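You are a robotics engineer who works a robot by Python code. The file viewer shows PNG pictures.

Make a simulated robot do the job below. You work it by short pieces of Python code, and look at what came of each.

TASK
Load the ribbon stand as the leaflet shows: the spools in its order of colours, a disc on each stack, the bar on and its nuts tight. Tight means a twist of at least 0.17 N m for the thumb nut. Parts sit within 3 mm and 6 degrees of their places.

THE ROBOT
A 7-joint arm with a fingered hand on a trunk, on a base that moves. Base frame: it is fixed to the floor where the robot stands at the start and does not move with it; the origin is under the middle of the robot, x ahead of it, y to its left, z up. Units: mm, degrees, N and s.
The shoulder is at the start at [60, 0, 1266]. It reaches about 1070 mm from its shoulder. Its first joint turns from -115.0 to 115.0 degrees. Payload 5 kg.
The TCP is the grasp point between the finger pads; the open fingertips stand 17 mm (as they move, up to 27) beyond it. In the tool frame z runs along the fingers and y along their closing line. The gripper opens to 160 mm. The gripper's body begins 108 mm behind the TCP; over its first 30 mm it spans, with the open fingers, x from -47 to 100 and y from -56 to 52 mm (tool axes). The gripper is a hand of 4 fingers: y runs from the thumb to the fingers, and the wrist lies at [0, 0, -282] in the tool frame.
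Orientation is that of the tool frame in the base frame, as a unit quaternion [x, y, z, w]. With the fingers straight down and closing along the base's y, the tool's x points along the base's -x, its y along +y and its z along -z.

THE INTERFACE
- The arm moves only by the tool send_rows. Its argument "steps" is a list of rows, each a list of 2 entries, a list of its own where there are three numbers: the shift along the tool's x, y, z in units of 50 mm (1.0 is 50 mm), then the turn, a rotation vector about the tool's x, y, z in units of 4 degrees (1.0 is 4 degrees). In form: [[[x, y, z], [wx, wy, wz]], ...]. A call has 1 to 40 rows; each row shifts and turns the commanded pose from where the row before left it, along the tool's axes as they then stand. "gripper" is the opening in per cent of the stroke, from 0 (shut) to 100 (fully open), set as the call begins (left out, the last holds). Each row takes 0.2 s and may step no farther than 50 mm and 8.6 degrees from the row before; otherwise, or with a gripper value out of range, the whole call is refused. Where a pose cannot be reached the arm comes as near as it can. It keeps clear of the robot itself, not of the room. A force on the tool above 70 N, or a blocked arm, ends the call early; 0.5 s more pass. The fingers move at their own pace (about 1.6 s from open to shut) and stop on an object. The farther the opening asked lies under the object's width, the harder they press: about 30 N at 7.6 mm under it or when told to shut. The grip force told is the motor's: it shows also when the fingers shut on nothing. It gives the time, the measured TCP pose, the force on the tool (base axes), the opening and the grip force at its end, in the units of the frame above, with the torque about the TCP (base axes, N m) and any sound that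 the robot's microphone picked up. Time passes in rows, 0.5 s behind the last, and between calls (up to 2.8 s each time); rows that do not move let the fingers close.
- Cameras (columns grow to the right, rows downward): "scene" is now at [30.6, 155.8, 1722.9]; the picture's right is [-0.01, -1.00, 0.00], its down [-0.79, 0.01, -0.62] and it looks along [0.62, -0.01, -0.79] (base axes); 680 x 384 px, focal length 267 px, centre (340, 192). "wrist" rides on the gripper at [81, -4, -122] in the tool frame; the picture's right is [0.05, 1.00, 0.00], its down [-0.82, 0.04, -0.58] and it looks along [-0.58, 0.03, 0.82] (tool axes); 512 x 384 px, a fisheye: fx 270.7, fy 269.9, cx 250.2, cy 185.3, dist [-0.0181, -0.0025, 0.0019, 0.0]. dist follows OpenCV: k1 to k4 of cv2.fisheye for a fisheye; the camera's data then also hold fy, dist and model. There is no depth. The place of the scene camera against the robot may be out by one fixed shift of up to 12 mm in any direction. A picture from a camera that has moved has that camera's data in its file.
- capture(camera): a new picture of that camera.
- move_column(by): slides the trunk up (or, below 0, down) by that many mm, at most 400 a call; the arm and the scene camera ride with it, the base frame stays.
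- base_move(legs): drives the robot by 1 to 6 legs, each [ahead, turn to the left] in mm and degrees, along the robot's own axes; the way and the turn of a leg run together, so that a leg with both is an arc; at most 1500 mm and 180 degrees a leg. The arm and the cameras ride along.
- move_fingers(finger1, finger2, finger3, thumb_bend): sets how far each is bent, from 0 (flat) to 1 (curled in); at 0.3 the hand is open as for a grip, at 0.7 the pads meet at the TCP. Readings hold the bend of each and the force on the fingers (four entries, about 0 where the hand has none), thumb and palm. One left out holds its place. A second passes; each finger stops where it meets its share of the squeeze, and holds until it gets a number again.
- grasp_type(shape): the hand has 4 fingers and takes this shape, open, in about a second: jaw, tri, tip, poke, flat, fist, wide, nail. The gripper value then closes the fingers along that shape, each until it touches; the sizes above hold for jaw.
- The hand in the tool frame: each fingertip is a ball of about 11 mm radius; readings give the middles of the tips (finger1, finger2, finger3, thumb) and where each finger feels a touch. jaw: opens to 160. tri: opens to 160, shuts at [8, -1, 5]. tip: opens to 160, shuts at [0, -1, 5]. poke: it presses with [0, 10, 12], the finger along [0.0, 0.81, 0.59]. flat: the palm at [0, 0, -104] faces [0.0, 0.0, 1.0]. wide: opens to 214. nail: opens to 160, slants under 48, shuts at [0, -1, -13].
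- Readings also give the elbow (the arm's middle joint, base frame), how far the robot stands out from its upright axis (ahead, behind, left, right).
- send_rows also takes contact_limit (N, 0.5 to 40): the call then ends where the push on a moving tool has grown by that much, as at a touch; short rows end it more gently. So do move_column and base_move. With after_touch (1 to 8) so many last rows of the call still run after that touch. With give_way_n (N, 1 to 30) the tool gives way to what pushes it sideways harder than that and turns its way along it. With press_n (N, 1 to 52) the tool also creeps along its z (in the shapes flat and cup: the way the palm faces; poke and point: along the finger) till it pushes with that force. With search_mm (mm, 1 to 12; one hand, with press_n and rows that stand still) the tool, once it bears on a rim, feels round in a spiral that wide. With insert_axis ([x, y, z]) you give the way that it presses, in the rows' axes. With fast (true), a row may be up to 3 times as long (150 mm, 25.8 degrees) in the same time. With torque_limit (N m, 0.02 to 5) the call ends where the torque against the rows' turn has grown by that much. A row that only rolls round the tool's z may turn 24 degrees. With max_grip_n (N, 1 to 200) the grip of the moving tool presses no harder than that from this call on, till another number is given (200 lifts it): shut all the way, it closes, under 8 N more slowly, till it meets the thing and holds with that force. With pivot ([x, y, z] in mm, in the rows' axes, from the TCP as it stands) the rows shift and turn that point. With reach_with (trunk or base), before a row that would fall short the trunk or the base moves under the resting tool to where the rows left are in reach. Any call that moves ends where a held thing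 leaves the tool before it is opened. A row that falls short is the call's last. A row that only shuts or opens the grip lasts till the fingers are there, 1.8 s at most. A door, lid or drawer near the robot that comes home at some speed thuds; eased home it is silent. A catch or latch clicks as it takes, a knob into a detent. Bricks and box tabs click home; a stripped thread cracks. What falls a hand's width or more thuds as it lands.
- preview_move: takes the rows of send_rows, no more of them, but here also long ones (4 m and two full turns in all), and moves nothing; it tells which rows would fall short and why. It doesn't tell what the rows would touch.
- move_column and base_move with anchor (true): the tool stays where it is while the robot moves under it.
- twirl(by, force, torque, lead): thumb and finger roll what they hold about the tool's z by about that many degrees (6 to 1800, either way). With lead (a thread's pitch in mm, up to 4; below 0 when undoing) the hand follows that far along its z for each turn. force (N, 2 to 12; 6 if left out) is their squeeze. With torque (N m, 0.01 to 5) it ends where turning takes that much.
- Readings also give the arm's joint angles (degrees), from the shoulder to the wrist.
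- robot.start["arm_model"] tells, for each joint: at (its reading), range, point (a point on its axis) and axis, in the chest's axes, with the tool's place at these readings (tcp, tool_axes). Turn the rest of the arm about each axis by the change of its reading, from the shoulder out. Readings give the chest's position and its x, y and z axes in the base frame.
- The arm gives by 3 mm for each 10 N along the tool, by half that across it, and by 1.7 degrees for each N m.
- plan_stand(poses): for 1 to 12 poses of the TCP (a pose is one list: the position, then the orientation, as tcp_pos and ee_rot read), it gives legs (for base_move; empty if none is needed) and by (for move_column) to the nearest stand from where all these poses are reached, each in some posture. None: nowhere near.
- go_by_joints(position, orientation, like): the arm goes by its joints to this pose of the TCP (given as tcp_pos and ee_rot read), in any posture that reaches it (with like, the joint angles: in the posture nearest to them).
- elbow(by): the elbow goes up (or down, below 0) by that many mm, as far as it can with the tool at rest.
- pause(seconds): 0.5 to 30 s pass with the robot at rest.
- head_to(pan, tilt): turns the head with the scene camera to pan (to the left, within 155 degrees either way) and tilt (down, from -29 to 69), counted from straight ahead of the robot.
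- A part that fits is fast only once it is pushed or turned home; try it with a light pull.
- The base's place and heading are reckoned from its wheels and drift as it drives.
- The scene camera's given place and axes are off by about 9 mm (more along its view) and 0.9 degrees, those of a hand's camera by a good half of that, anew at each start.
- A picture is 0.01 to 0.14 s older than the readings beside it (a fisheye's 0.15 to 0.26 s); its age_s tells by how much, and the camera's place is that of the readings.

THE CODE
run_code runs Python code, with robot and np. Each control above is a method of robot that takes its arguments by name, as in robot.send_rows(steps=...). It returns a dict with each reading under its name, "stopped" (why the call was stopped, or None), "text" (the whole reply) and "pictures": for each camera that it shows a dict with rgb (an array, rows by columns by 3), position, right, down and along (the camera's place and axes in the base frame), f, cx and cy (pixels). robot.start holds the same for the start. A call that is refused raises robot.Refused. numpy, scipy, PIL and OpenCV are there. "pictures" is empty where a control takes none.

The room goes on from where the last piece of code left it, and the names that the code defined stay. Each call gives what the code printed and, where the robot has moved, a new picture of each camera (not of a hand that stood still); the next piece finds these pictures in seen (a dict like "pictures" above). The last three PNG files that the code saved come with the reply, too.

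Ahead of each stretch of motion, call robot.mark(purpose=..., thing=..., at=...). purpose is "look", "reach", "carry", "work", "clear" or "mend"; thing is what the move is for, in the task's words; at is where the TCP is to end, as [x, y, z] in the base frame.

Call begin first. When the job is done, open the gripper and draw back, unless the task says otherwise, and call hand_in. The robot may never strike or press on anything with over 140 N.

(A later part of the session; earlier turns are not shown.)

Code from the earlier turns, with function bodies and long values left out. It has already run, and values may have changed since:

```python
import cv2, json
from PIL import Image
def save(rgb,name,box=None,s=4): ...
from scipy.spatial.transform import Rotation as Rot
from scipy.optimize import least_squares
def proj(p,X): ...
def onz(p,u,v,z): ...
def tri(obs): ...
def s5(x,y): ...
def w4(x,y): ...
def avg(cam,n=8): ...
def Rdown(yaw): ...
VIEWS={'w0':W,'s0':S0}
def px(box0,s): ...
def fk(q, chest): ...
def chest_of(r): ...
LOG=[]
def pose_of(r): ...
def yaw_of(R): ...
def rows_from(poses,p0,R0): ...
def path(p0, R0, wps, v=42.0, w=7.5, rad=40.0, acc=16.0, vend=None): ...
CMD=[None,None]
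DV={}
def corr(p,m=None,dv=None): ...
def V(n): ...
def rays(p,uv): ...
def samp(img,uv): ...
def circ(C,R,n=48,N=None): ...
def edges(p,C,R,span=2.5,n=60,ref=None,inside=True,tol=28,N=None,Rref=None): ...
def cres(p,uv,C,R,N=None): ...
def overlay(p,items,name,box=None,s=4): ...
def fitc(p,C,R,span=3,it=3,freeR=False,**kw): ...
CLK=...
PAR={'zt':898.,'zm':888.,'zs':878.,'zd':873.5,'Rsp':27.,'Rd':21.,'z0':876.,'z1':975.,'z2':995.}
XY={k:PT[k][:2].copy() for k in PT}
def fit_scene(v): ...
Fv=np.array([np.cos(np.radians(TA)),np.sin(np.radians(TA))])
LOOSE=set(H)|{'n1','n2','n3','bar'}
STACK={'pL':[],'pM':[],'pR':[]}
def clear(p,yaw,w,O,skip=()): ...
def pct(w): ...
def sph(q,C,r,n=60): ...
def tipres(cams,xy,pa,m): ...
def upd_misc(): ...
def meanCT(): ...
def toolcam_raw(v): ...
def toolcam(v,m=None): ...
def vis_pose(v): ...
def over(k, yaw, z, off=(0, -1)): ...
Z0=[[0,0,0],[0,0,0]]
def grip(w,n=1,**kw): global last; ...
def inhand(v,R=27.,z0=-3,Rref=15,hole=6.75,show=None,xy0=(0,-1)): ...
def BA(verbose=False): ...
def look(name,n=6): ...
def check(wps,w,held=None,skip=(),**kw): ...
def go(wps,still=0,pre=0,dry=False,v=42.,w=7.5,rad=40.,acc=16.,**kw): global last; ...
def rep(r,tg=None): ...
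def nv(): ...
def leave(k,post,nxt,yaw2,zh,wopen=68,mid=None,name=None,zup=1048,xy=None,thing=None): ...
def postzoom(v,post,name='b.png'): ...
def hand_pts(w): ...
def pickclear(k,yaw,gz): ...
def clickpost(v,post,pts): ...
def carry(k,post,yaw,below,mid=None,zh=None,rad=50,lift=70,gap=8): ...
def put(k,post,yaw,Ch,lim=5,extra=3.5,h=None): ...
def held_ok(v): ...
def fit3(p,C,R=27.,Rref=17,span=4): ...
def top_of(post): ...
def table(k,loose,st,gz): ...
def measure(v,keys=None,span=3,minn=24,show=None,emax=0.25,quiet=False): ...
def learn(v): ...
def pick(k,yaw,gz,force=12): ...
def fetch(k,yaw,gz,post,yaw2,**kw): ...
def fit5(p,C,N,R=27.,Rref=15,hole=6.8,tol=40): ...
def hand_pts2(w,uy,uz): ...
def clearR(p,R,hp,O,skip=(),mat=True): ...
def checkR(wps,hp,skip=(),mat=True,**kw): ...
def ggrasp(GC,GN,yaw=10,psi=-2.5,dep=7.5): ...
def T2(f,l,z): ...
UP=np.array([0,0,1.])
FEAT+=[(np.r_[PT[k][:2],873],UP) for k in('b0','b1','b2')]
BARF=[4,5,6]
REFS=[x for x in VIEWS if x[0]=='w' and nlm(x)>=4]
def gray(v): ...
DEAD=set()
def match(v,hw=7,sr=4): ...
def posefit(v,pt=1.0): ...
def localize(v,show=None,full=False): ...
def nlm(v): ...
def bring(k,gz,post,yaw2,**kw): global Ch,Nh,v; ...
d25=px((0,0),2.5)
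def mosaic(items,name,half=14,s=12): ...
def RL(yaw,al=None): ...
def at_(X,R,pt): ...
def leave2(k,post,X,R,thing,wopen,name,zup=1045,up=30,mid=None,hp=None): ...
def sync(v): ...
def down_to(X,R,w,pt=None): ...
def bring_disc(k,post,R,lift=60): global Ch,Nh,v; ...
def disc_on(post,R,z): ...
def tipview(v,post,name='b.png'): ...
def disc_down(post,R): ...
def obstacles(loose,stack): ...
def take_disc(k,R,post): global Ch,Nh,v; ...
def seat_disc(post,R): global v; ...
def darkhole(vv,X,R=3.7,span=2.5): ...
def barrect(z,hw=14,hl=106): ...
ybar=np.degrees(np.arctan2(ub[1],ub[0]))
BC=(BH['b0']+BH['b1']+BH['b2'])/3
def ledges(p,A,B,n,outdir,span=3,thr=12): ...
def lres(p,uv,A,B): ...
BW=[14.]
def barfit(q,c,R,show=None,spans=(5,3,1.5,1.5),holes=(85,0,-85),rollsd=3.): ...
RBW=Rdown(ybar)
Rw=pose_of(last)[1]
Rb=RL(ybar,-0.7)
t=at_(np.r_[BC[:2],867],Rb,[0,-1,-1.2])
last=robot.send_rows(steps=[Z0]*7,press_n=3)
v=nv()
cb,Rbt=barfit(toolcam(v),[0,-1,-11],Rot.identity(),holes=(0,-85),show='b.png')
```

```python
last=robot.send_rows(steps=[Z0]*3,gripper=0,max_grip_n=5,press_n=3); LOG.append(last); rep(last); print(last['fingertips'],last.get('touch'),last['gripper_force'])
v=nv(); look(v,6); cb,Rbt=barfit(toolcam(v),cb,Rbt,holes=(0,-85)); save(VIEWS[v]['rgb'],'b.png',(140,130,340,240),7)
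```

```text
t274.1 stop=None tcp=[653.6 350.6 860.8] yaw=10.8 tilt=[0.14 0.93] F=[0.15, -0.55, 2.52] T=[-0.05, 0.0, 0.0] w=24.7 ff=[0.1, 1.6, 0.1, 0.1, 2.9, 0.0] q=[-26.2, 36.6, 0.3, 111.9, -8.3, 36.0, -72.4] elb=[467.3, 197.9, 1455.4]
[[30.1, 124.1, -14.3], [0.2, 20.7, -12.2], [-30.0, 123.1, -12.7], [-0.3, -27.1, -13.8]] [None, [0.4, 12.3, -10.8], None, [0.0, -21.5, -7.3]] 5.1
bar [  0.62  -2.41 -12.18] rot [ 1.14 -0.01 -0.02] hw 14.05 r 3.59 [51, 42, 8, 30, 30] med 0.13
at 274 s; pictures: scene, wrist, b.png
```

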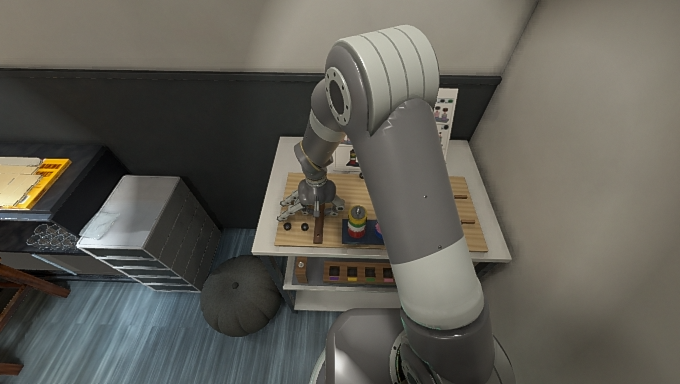

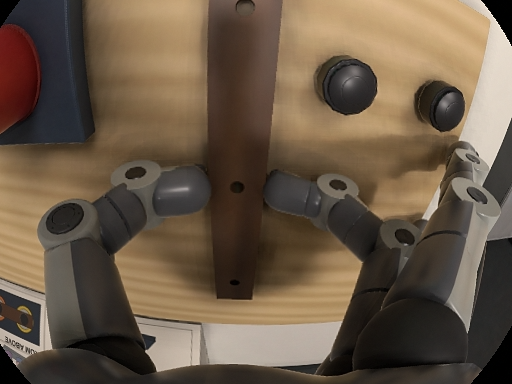

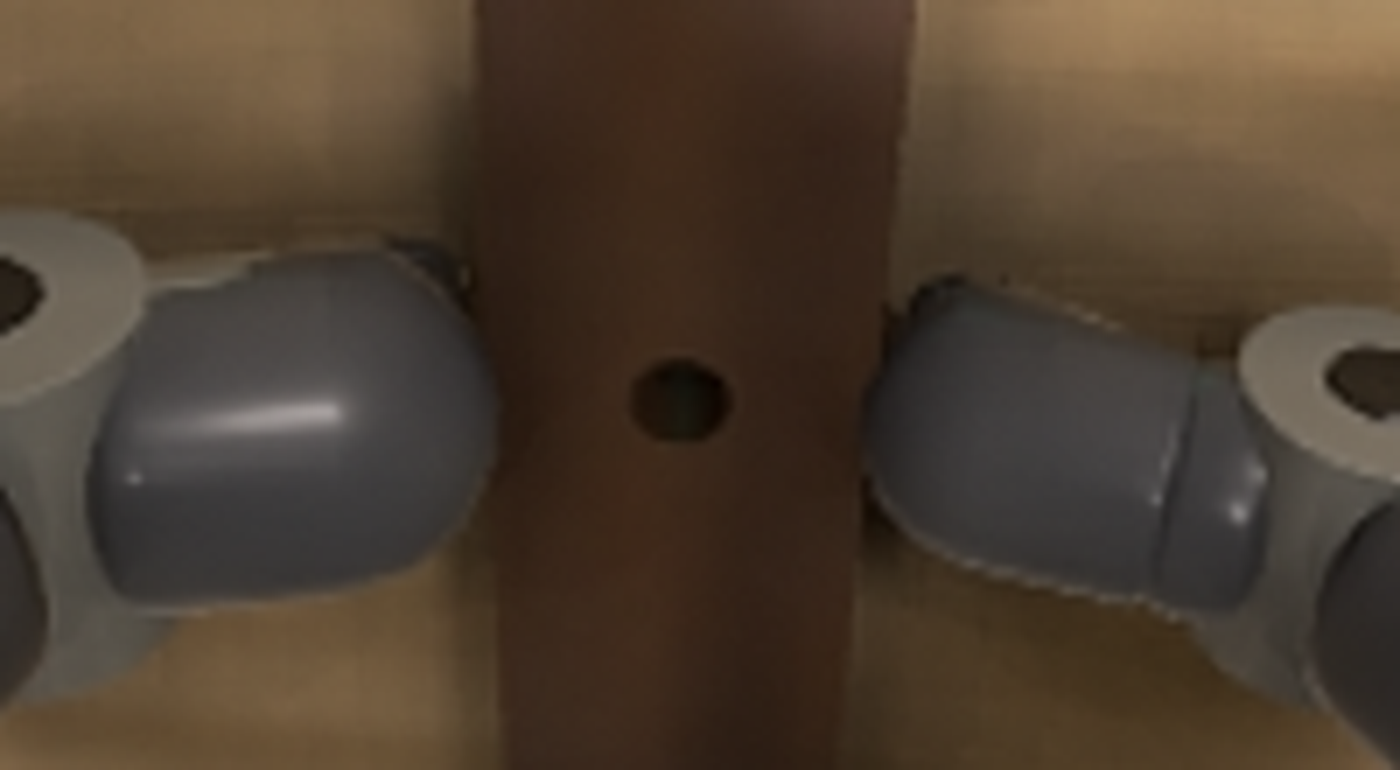

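```python
last=robot.send_rows(steps=[Z0]*6,press_n=3); LOG.append(last); rep(last); print(last['fingertips'],last.get('touch'),last['gripper_force'])
v=nv(); look(v,6); cb,Rbt=barfit(toolcam(v),cb,Rbt,holes=(0,-85)); save(VIEWS[v]['rgb'],'b.png',(140,130,340,240),7)
```

```text
t275.7 stop=None tcp=[653.8 350.8 863.7] yaw=10.8 tilt=[-0.19  2.05] F=[-0.63, 1.52, 5.21] T=[0.7, 0.15, 0.02] w=22.6 ff=[3.7, 3.9, 3.1, 0.0, 3.8, 0.0] q=[-24.9, 36.2, 1.4, 112.2, -7.4, 35.4, -73.4] elb=[468.8, 190.0, 1459.0]
[[29.9, 108.7, -3.3], [0.3, 20.6, -12.2], [-30.1, 109.0, -2.6], [0.2, -26.2, -15.8]] [[30.1, 108.9, 4.9], [0.3, 12.1, -11.3], [-29.9, 109.0, 6.0], [0.1, -16.5, -9.5]] 5.9
bar [  0.79  -3.08 -11.79] rot [-4.55  0.19 -0.18] hw 13.97 r 3.52 [46, 40, 8, 30, 30] med 0.11
at 276 s; pictures: scene, wrist, b.png
```

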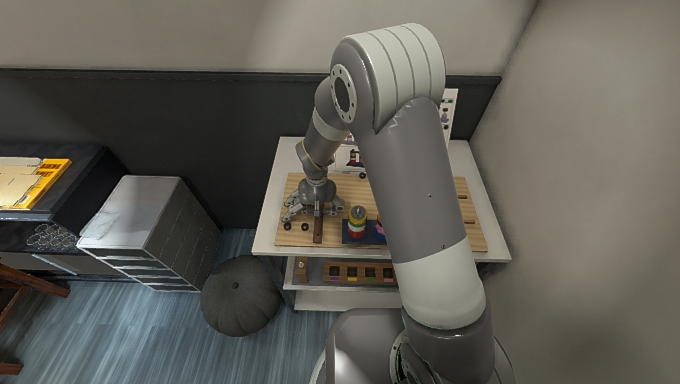

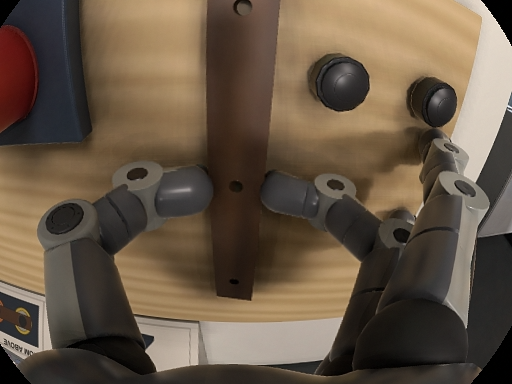

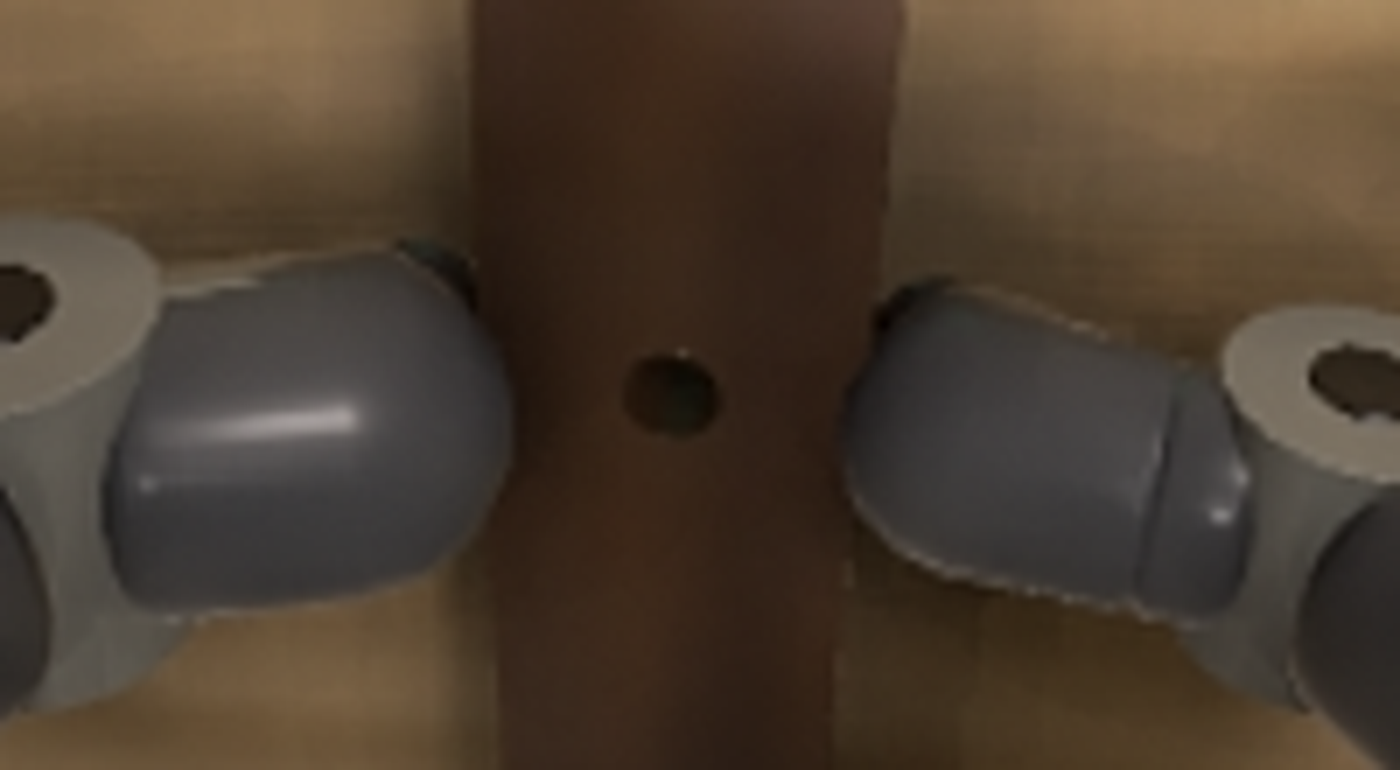

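```python
CMD[0]=pose_of(last)[0]; CMD[1]=RL(ybar,-0.9)
robot.mark(purpose='carry',thing='bar',at=[*XY['pM'],983])
go([(CMD[0]+[0,0,32],CMD[1])],v=8,acc=5,still=2); print(last['fingertips'],last.get('touch'),last['gripper_force'])
v=nv(); look(v,8); cb,Rbt=barfit(toolcam(v),cb,Rbt,show='a.png'); save(VIEWS[v]['rgb'],'b.png',(140,130,340,240),7)
```

```text
t277.4 stop=None tcp=[653.1 350.2 894.1] yaw=10.8 tilt=[0.13 1.05] F=[-0.07, 0.25, -0.01] T=[0.0, 0.01, 0.01] w=22.1 ff=[0.1, 2.9, 0.0, 0.1, 3.2, 0.0] q=[-26.1, 32.7, 0.5, 112.2, -9.5, 40.0, -73.2] elb=[453.7, 186.5, 1475.3] err=[-0.7 -0.6 -1.6]
[[30.1, 101.7, 1.6], [0.3, 20.6, -12.2], [-29.7, 102.4, 1.7], [0.1, -24.9, -15.2]] [None, [-0.2, 12.1, -5.7], None, [-0.1, -16.4, -3.3]] 5.1
bar [  0.89  -3.88 -10.21] rot [-19.92   0.26   0.08] hw 15.18 r 3.64 [52, 47, 8, 12, 29, 30] med 0.18
at 277 s; pictures: scene, wrist, a.png, b.png
```

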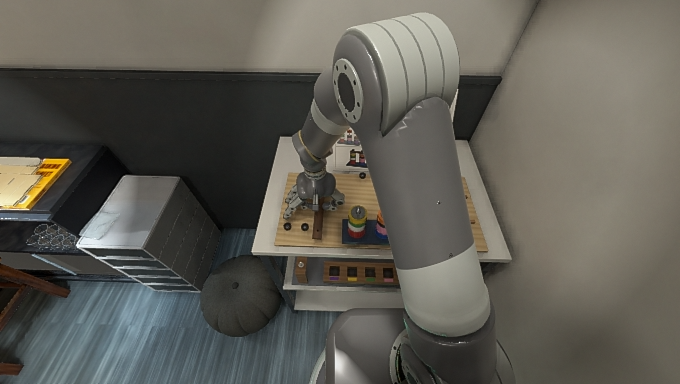

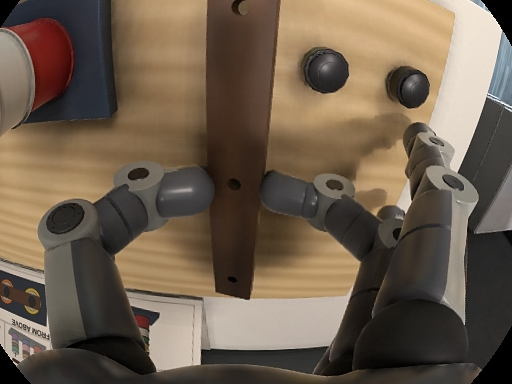

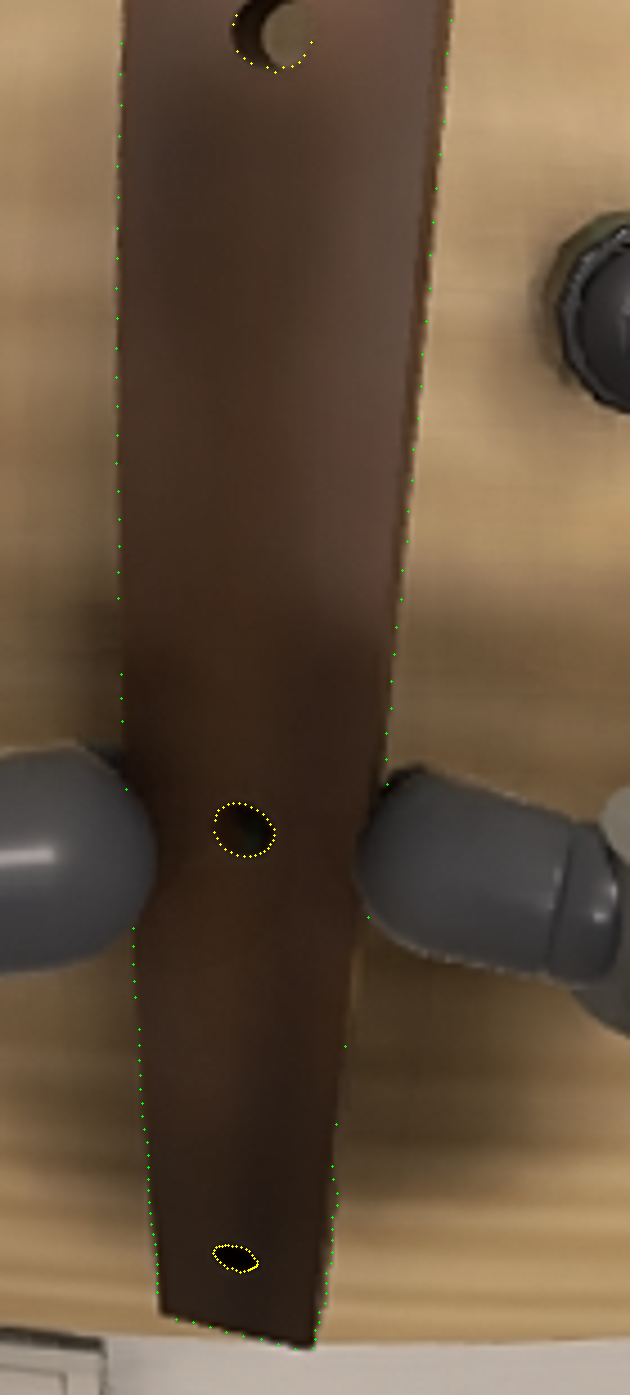

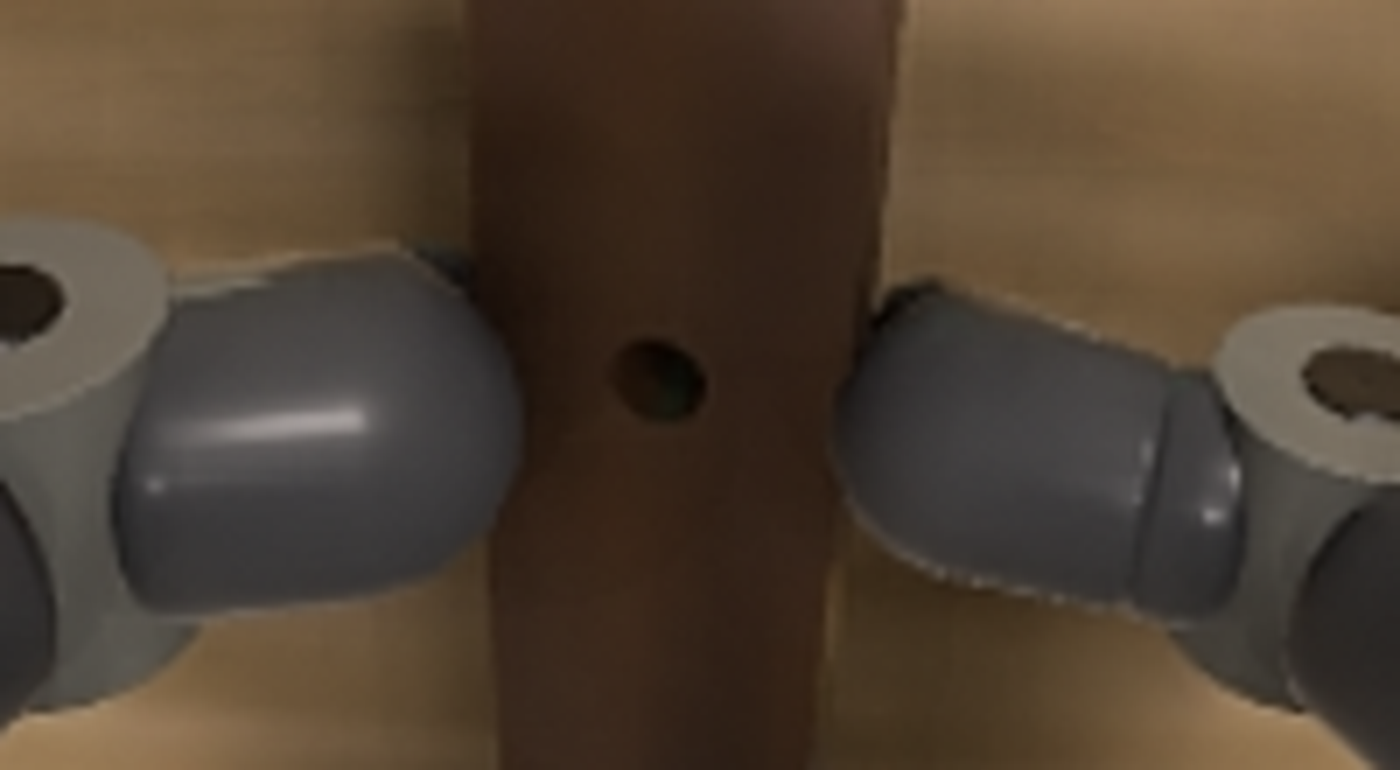

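```python
def barfit(q,c,R,show=None,spans=(5,3,1.5,1.5),holes=(85,0,-85),rollsd=6.,quiet=False):
    c=np.array(c,float); R0=R; hw=BW[0]
    for span in spans:
        N=R.apply([0,0,1]); L=lambda a_,b_,z=0:c+R.apply([a_,b_,z]); cy=R.inv().apply(q['position']-c)[1]
        zs=[10 if s*cy>14 else 0 for s in(-1,1)]
        E=[ledges(q,L(-105,s*hw,z),L(105,s*hw,z),70,R.apply([0,s,0]),span) for s,z in zip((-1,1),zs)]
        Ee=ledges(q,L(-109,-11),L(-109,11),14,R.apply([-1,0,0]),span)
        Hs=[edges(q,L(x,0),3.55,span=min(span,3),n=30,inside=False,Rref=7,tol=18,N=N) for x in holes]
        def f(x):
            c2=x[:3]; R2=R*Rot.from_rotvec(x[3:6]); L2=lambda a_,b_,z=0:c2+R2.apply([a_,b_,z]); N2=R2.apply([0,0,1])
            return np.concatenate([0.6*lres(q,E[i],L2(-105,s*x[6],zs[i]),L2(105,s*x[6],zs[i])) for i,s in enumerate((-1,1))]+[0.8*lres(q,Ee,L2(-109,-11),L2(-109,11))]+[cres(q,Hs[i],L2(xx,0),x[7],N2) for i,xx in enumerate(holes) if len(Hs[i])]+[[(x[6]-14)*3,(x[7]-3.57)*3,np.degrees((R0.inv()*R2).as_rotvec()[0])/rollsd*0.25]])
        s=least_squares(f,np.r_[c,0,0,0,hw,3.5],loss='cauchy',f_scale=0.25,x_scale=[1,1,1,.01,.01,.01,1,1]); c=s.x[:3]; R=R*Rot.from_rotvec(s.x[3:6]); hw=s.x[6]
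    if not quiet: print('bar',c,'axis',np.degrees(R.apply([1,0,0])[1:]),'roll %.2f'%np.degrees(R.as_rotvec()[0]),'hw %.2f r %.2f'%tuple(s.x[6:]),[len(e) for e in E+[Ee]+Hs],'med',np.median(np.abs(s.fun)).round(2))
    if show: overlay(q,[(e,(0,255,0)) for e in E+[Ee]]+[(h,(255,255,0)) for h in Hs],show,(180,0,320,310),4.5)
    return c,R
cb,Rbt=barfit(toolcam(v),cb,Rbt)
last=robot.send_rows(steps=[Z0]*8,gripper=0,max_grip_n=9); LOG.append(last); rep(last); print(last['fingertips'],last.get('touch'),last['gripper_force'])
v=nv(); look(v,8); cb,Rbt=barfit(toolcam(v),cb,Rbt,show='a.png'); save(VIEWS[v]['rgb'],'b.png',(140,130,340,240),7)
```

```text
bar [ 0.76 -4.18 -9.91] axis [-0.05 -0.11] roll -12.86 hw 13.98 r 3.60 [51, 44, 14, 15, 28, 30] med 0.11
t279.1 stop=None tcp=[653.1 350.1 894. ] yaw=10.8 tilt=[0.13 1.05] F=[-0.07, -0.2, -0.03] T=[0.01, 0.02, -0.05] w=19.0 ff=[0.1, 6.9, 0.1, 0.0, 7.4, 0.0] q=[-26.1, 32.7, 0.5, 112.1, -9.5, 40.0, -73.2] elb=[453.7, 186.5, 1475.3]
[[29.9, 93.6, 3.9], [0.8, 19.2, -10.9], [-30.1, 95.3, 4.6], [0.0, -24.9, -14.2]] [None, [0.0, 12.3, -2.8], None, [0.0, -16.9, -1.6]] 8.5
bar [ 0.73 -4.62 -8.65] axis [-0.04 -0.15] roll -14.04 hw 13.99 r 3.60 [51, 42, 14, 14, 30, 30] med 0.12
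at 279 s; pictures: scene, wrist, a.png, b.png
```

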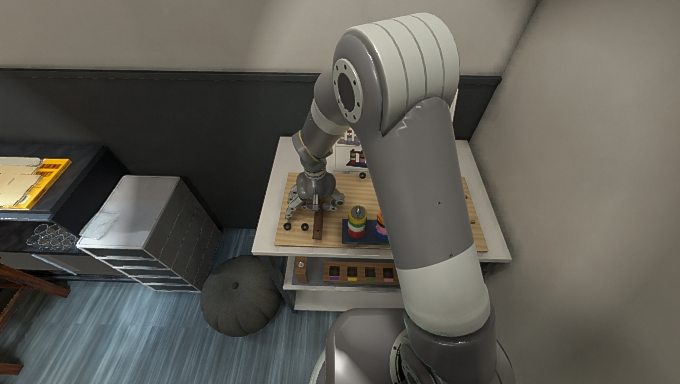

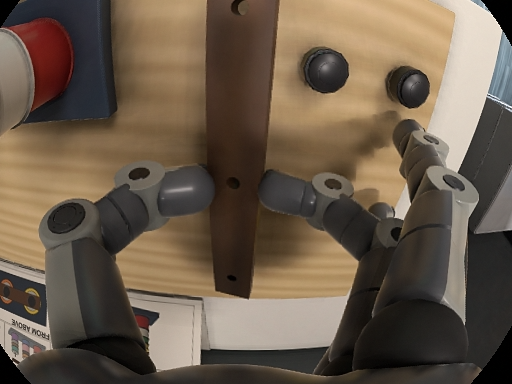

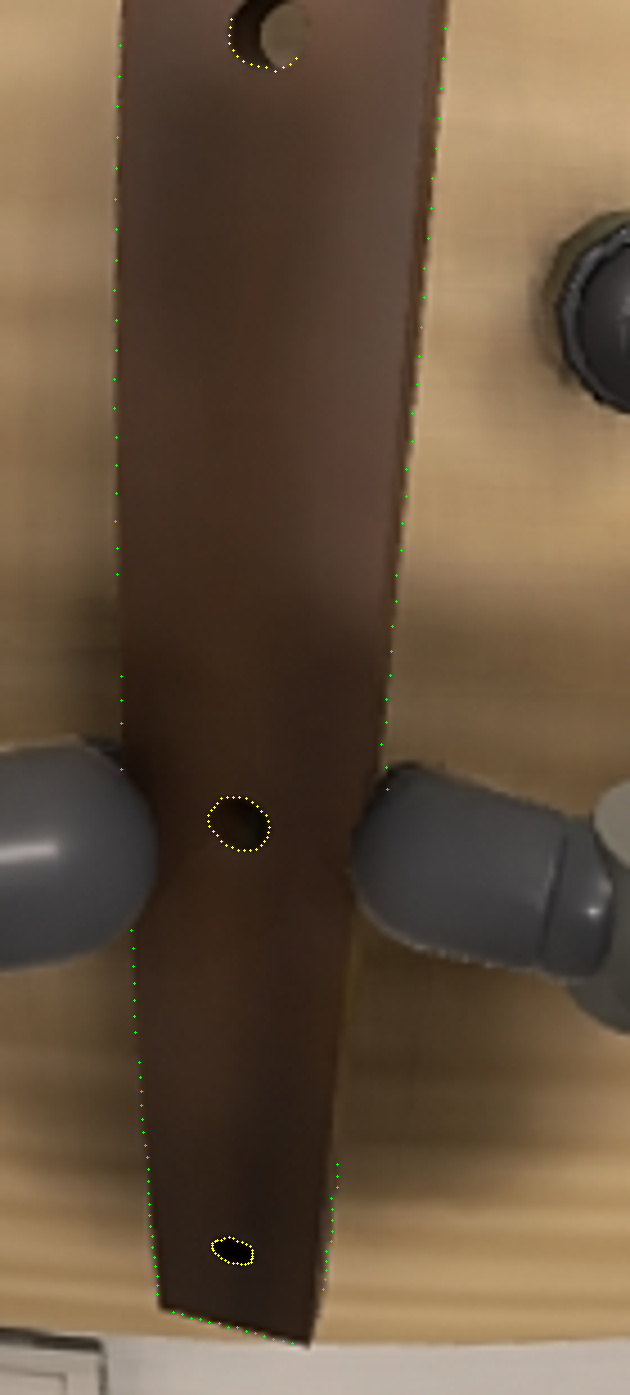

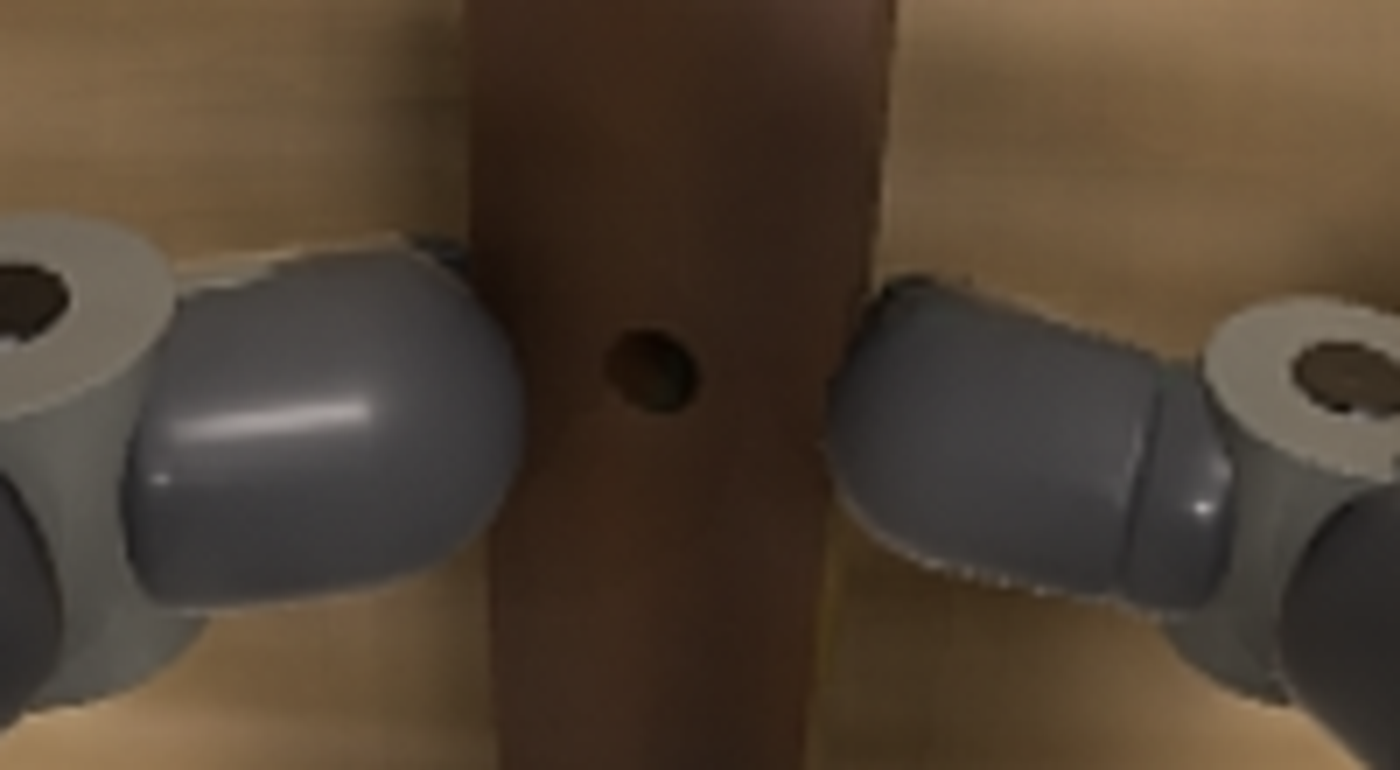

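```python
def TAnow(): d_=XY['pL']-XY['pR']; return np.degrees(np.arctan2(-d_[0],d_[1]))
def barpose(c,yaw):  # TCP pose that puts the bar's top centre at c, level
    R=Rdown(yaw)*Rbt.inv(); return np.array(c,float)-R.apply(cb),R
def checkbar(wps,rad=40):
    O=obstacles(LOOSE-{'bar'},STACK); best=((99,''),)
    hp=np.array([np.r_[cb+Rbt.apply([x,y,5]),5] for x in np.linspace(-105,105,30) for y in(-9,0,9)])
    for p,R in path(CMD[0],CMD[1],wps,v=6,w=1.1,acc=6,rad=rad):
        c=clearR(p,R,hp,O,mat=False)
        if c<best[0]: best=(c,p)
    print('bar clearance',best); return best[0][0]
LOOSE.discard('bar'); DEAD|=set(BARF)
CMD[0],CMD[1]=pose_of(last)
yb=TAnow()-90; print(yb)
w1_=(CMD[0]+[0,0,70],CMD[1]); 
w2_=barpose([655,320,1045],ybar-20); w3_=barpose(np.r_[XY['pM']+Fv*32,1045],yb); w4_=barpose(np.r_[XY['pM']+Fv*32,1028],yb)
wps=[w1_,w2_,w3_,w4_]
go(wps,dry=True,v=26,w=4.5,acc=7)
if checkbar(wps)>8:
    go(wps,v=26,w=4.5,acc=7,still=2); print(last['fingertips'],last.get('touch'))
    if not last['stopped']:
        v=nv(); look(v,10); cb,Rbt=barfit(toolcam(v),cb,Rbt); localize(v,show='a.png'); sync(v); mosaic([(v,'pL'),(v,'pM'),(v,'pR')],'b.png',half=18,s=12)
```

```text
-80.14346437479337
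29 every row is in reach
fingertips at the last pose, as now bent (base frame): [[739.0, 184.0, 991.0], [676.0, 143.0, 1024.0], [750.0, 125.0, 991.0], [634.0, 136.0, 1038.0]]
bar clearance ((19.0, 'pR'), array([ 655.24,  138.37, 1018.49]))
t285.4 stop=None tcp=[ 655.3  139.2 1018.5] yaw=-80.3 tilt=[-13.94  -2.97] F=[0.22, -0.04, -0.42] T=[0.01, -0.02, 0.0] w=18.6 ff=[0.0, 6.7, 0.1, 0.1, 7.3, 0.1] q=[-23.7, 20.1, -24.6, 113.4, -11.7, 74.4, -24.4] elb=[406.2, 116.8, 1523.3] err=[0.06 0.83 0.01]
[[29.9, 93.6, 3.9], [0.8, 19.2, -10.9], [-29.8, 94.0, 4.8], [0.0, -24.9, -14.2]] [None, [-0.2, 11.4, -3.8], None, [-0.3, -16.1, -1.9]]
bar [ 0.62 -4.27 -8.49] axis [-0.02 -0.2 ] roll -12.89 hw 13.96 r 3.59 [53, 53, 14, 20, 18, 30] med 0.14

w65 DV [-0.67 -0.82 -0.29 -0.04  0.09 -0.12] sd [1.02 0.94 0.87] feats {} 1
vis [ 654.91  138.29 1018.56] yaw -80.48 tilt [-14.05  -2.88] vis-read [-0.39 -0.91  0.06] vis-cmd [-0.33 -0.08  0.07]
w65 pL (171, -10, 207, 26) [229.69 232.71]
w65 pM (175, 135, 211, 171) [229.95 228.08]
w65 pR (184, 228, 220, 264) [222.57 226.26]
at 285 s; pictures: scene, wrist, a.png, b.png
```

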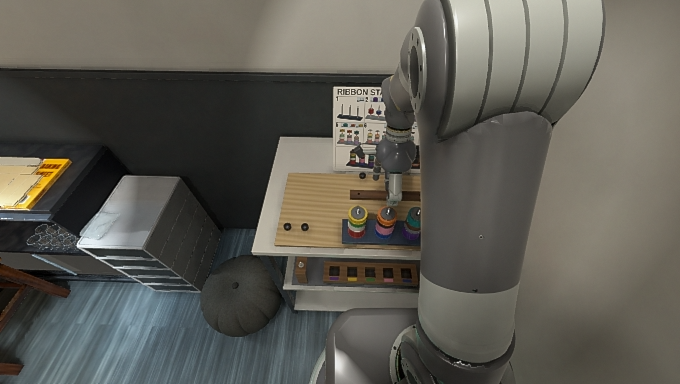

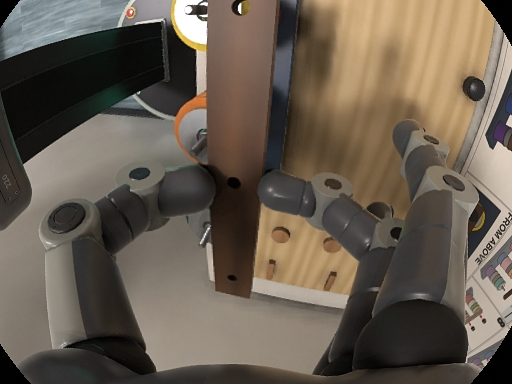

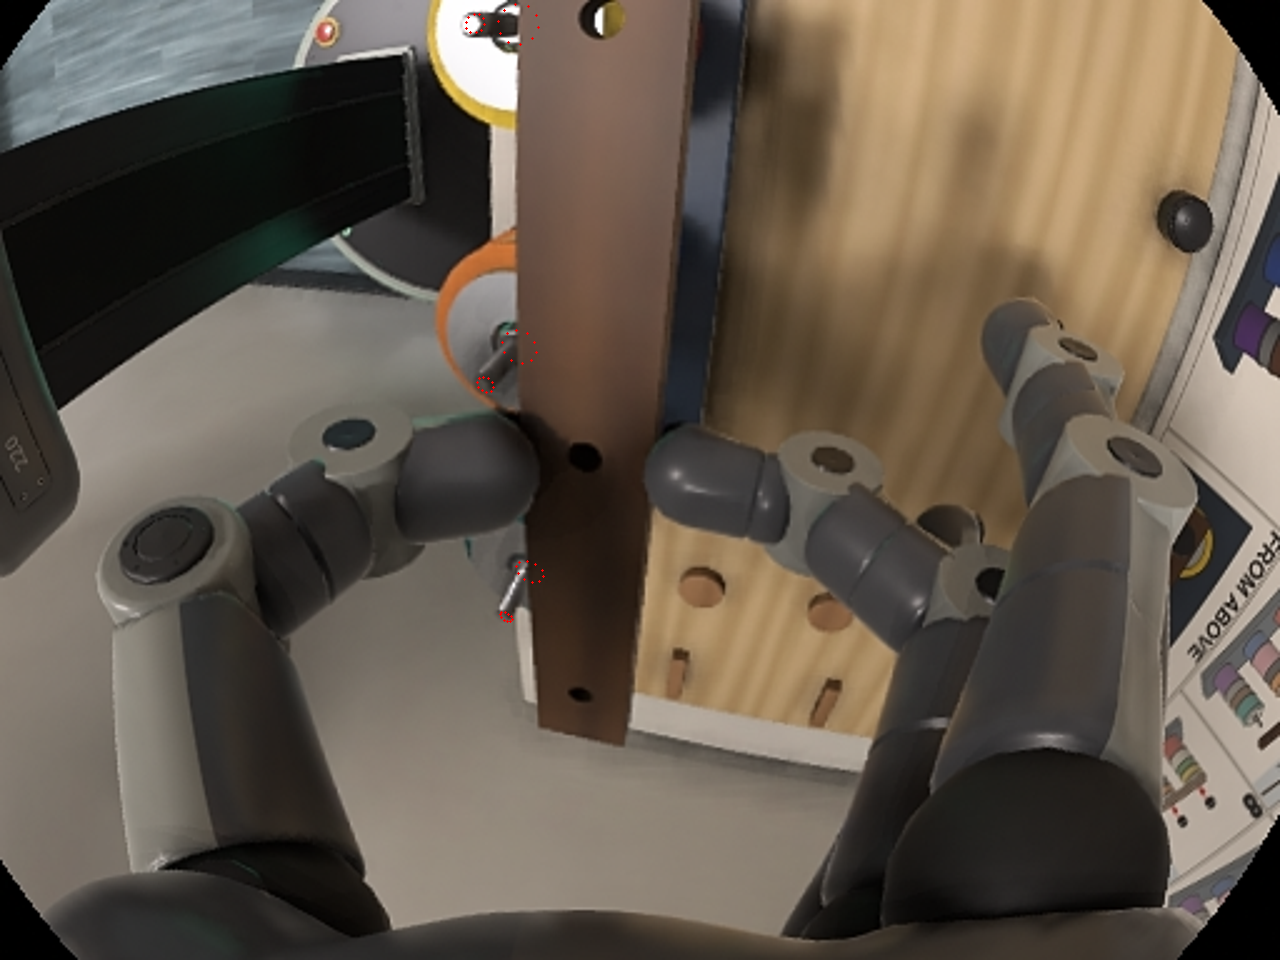

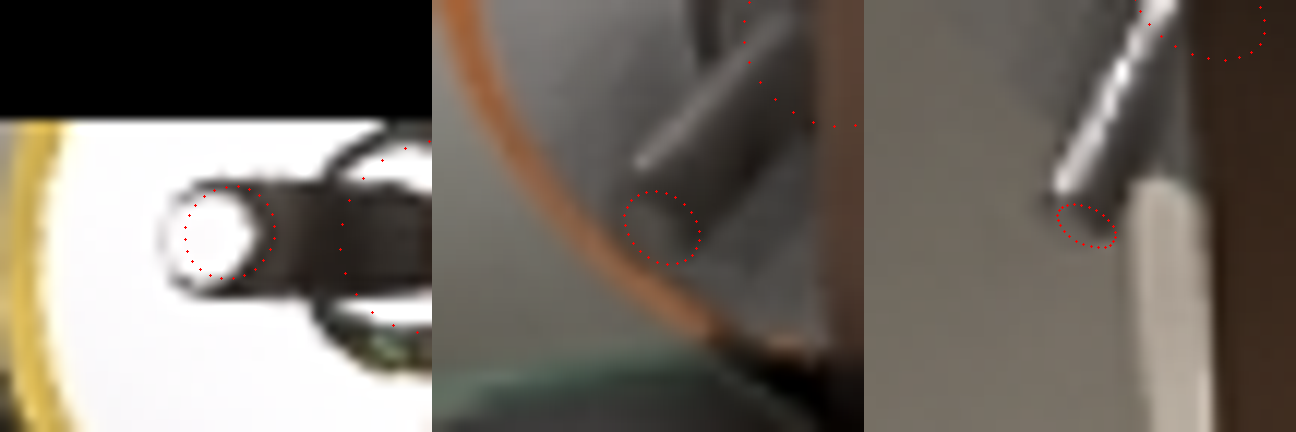

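```python
def tipzoom(v,posts,name,half=10,s=22,mark=True):
    ims=[]; boxes={}
    for p_ in posts:
        c=proj(V(v),np.r_[XY[p_],PAR['z2']])[0]; box=(int(c[0])-half,int(c[1])-half,int(c[0])+half,int(c[1])+half); boxes[p_]=box
        im=np.array(Image.fromarray(VIEWS[v]['rgb']).crop(box).resize((2*half*s,2*half*s),Image.BICUBIC)).astype(float)
        lo,hi=np.percentile(im,[2,93]); im=np.ascontiguousarray(np.clip((im-lo)/(hi-lo)*255,0,255).astype(np.uint8))
        if mark:
            for z,r_ in((PAR['z2'],2.0),(PAR['z2']-1.2,3.0),(PAR['z2']-4,3.0)):
                for u in proj(V(v),circ(np.r_[XY[p_],z],r_,30)): cv2.circle(im,(int((u[0]-box[0]+.5)*s),int((u[1]-box[1]+.5)*s)),1,(255,0,0) if r_<3 else (0,255,0),-1)
        ims.append(im); print(p_,box,(c-box[:2]+.5)*s)
    Image.fromarray(np.hstack(ims)).save(name); return boxes
CLK[v,'pL',2]=px((171,-10),12)(211,236); CLK[v,'pM',2]=px((175,135),12)(216,230); CLK[v,'pR',2]=px((184,228),12)(215,225)
posefit(v,pt=2); print(DV[v]); bx=tipzoom(v,('pL','pM','pR'),'b.png')
```

```text
[ 0.1  -0.64 -0.58 -0.07  0.11 -0.19]
pL (178, -1, 198, 19) [233.34 233.09]
pM (182, 143, 202, 163) [243.75 244.76]
pR (191, 236, 211, 256) [238.8  240.17]
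at 285 s; pictures: b.png
```

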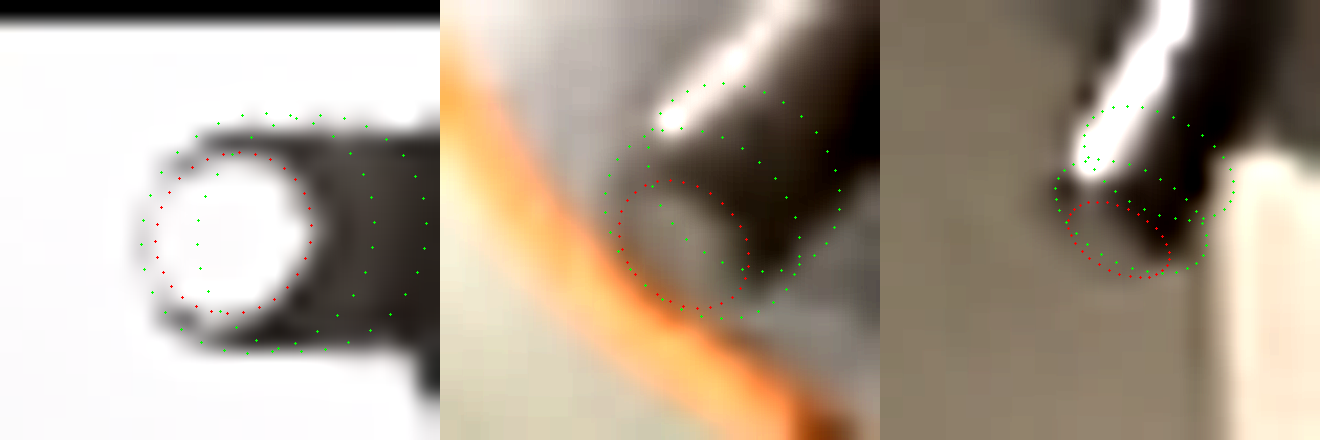

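```python
for p_,uv in(('pL',(232,239)),('pM',(240,248)),('pR',(233,246))): CLK[v,p_,2]=px(bx[p_][:2],22)(*uv)
posefit(v,pt=2); sync(v); VREF=v; REFS.append(v)
for uv,z in(((702,585),871),((829,612),871),((680,672),871),((826,700),871),((1186,222),877)): FEAT.append((onz(V(v),*d25(*uv),z),UP))
def arc(vv,C,R,ref,span=2.5,tol=45,sel=None):
    p=V(vv); C=np.array(C,float)
    for sp in(span,1.5):
        uv=edges(p,C,R,span=sp,n=120,ref=np.array(ref,float),tol=tol)
        if sel is not None and len(uv): uv=uv[sel(uv)]
        if len(uv)<10: return None,uv,9
        s=least_squares(lambda x:cres(p,uv,np.r_[x,C[2]],R),C[:2],loss='cauchy',f_scale=0.25); C[:2]=s.x
    return C,uv[np.abs(s.fun)<0.6],np.median(np.abs(s.fun))
im=VIEWS[v]['rgb']; COL={'yellow':im[25,177],'orange':im[128,177],'d3':im[30,192],'d2':im[125,188]}; print(COL)
ARC={}; it=[]
for k,p_,z,R_ in(('yellow','pL',979.1,27),('orange','pM',979.1,27),('d3','pL',984.1,21),('d2','pM',984.1,21)):
    C,uv,e=arc(v,np.r_[XY[p_],z],R_,COL[k],sel=lambda u:u[:,0]<204); print(k,None if C is None else C[:2]-XY[p_],len(uv),e)
    if C is not None and len(uv)>20 and e<0.2: ARC[k]=(C,R_); it.append((uv,(0,255,0)))
overlay(V(v),it,'c.png',(160,0,230,180),7)
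Rbt=Rbt*Rot.from_euler('x',-0.4,degrees=True)
pa,Ra=barpose(np.r_[XY['pM'],PAR['z2']+14.5],yb)
go([(pa+[0,0,6],Ra),(pa,Ra)],v=7,acc=4,rad=6,still=2)
v=nv(); look(v,10); cb,Rbt=barfit(toolcam(v),cb,Rbt); localize(v,show='a.png'); sync(v)
```

```text
vis [ 655.52  138.47 1018.17] yaw -80.55 tilt [-14.04  -2.84] vis-read [ 0.22 -0.73 -0.33] vis-cmd [ 0.61  0.19 -0.39]
{'yellow': array([243, 228, 194], dtype=uint8), 'orange': array([173, 103,  59], dtype=uint8), 'd3': array([251, 250, 252], dtype=uint8), 'd2': array([144, 142, 140], dtype=uint8)}
yellow None 2 9
orange [-0.95  0.59] 38 0.10828099827227913
d3 [-0.14 -0.28] 34 0.06581816504830615
d2 [-0.87  0.3 ] 36 0.08350490258542012
t287.6 stop=None tcp=[ 623.   133.1 1013. ] yaw=-80.3 tilt=[-13.06  -2.24] F=[-0.28, 0.0, -0.48] T=[0.0, -0.04, -0.02] w=18.6 ff=[0.0, 6.6, 0.1, 0.0, 7.4, 0.0] q=[-24.7, 15.6, -24.6, 120.5, -11.0, 69.4, -21.9] elb=[381.4, 105.1, 1534.2] err=[-0.49 -0.02  0.98]
bar [ 0.61 -4.23 -8.23] axis [-0.07 -0.1 ] roll -6.88 hw 13.57 r 3.56 [57, 53, 14, 20, 20, 30] med 0.16

w66 DV [-1.58 -1.39 -0.45  0.02 -0.15 -0.16] sd [0.65 0.71 0.5 ] feats {13: (0.1, 0.0)} 7
vis [ 622.22  132.51 1011.93] yaw -80.31 tilt [-12.96  -2.24] vis-read [-0.78 -0.59 -1.07] vis-cmd [-1.28 -0.61 -0.1 ]
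at 288 s; pictures: scene, wrist, c.png, a.png
```

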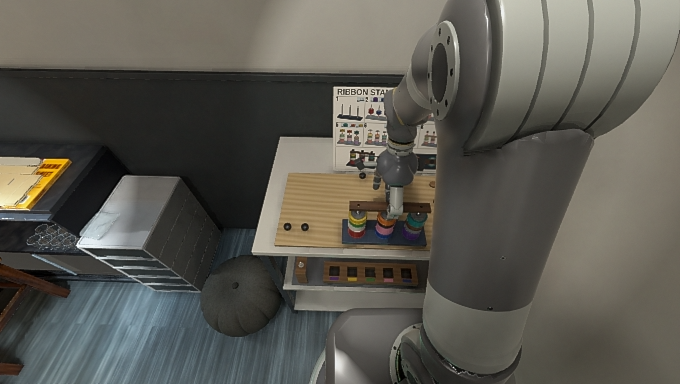

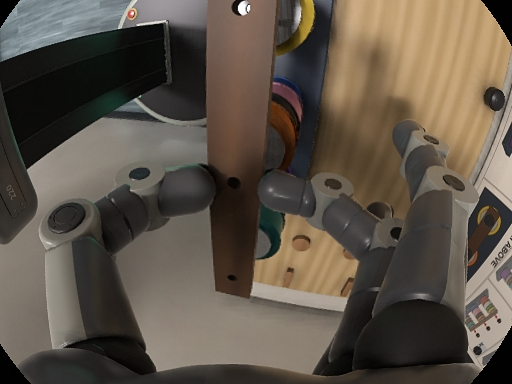

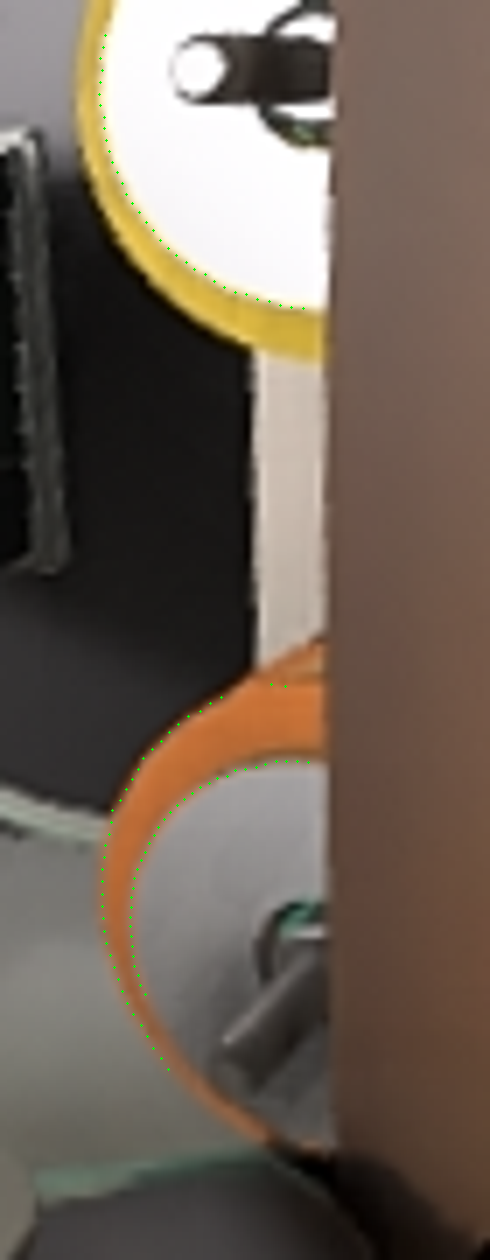

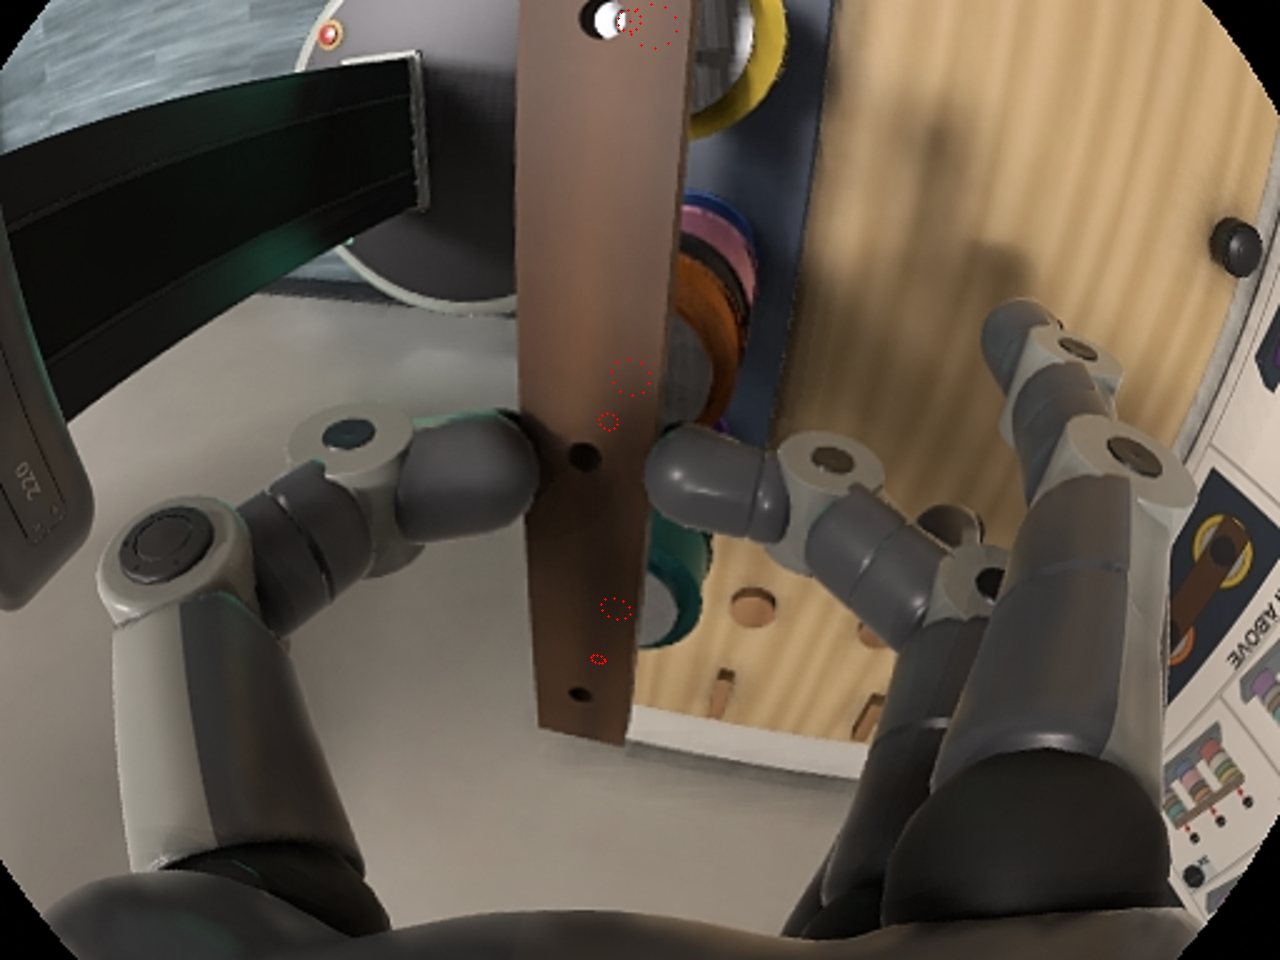

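```python
cb1,Rb1=barfit(toolcam('w64'),[0.73,-4.62,-8.65],Rot.from_euler('x',-14,degrees=True)); cb2,Rb2=barfit(toolcam('w65'),cb1,Rb1)
cb=(cb1+cb2)/2; Rbt=Rot.concatenate([Rb1,Rb2]).mean()
for vv in('w64','w65',v):
    q=toolcam(vv); print(vv,[np.round(fitc(q,cb+Rbt.apply([x,0,0]),3.57,span=2,Rref=7,tol=18,inside=False,N=Rbt.apply([0,0,1]))[0][:2]-(cb+Rbt.apply([x,0,0]))[:2],2) for x in(85,0,-85)])
def barview(v,name='b.png'):
    q=toolcam(v); c=V(v); N=Rbt.apply([0,0,1])
    it=[(proj(q,circ(cb+Rbt.apply([85,0,z]),3.57,40,N)),(255,255,0)) for z in(0,10)]
    it+=[(proj(c,circ(np.r_[XY['pL'],z],r_,40)),c_) for z,r_,c_ in((PAR['z2'],2.0,(255,0,0)),(PAR['z2']-1.2,3,(0,255,0)))]
    overlay(c,it,name,(225,0,265,24),25)
barview(v)
it=[(proj(V(v),circ(ARC[k][0],ARC[k][1],90)),(0,255,0)) for k in ARC]+[(proj(V(v),circ(np.r_[XY[p_],z],r_,90)),(255,0,0)) for p_,z,r_ in(('pL',979.1,27),('pR',979.1,27),('pR',984.1,21))]
overlay(V(v),it,'c.png',(250,0,330,270),6)
```

```text
bar [ 0.73 -4.62 -8.65] axis [-0.04 -0.15] roll -14.05 hw 13.99 r 3.60 [51, 42, 14, 14, 30, 30] med 0.12
bar [ 0.62 -4.27 -8.49] axis [-0.02 -0.2 ] roll -12.89 hw 13.96 r 3.59 [53, 53, 14, 20, 18, 30] med 0.14
w64 [array([ 0.1 , -0.22]), array([-0.03, -0.17]), array([ 0.1 , -0.19])]
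w65 [array([-0.08,  0.14]), array([0.01, 0.31]), array([0.3 , 0.02])]
w66 [array([-0.06,  0.22]), array([0.07, 0.24]), array([0.32, 0.04])]
at 288 s; pictures: b.png, c.png
```

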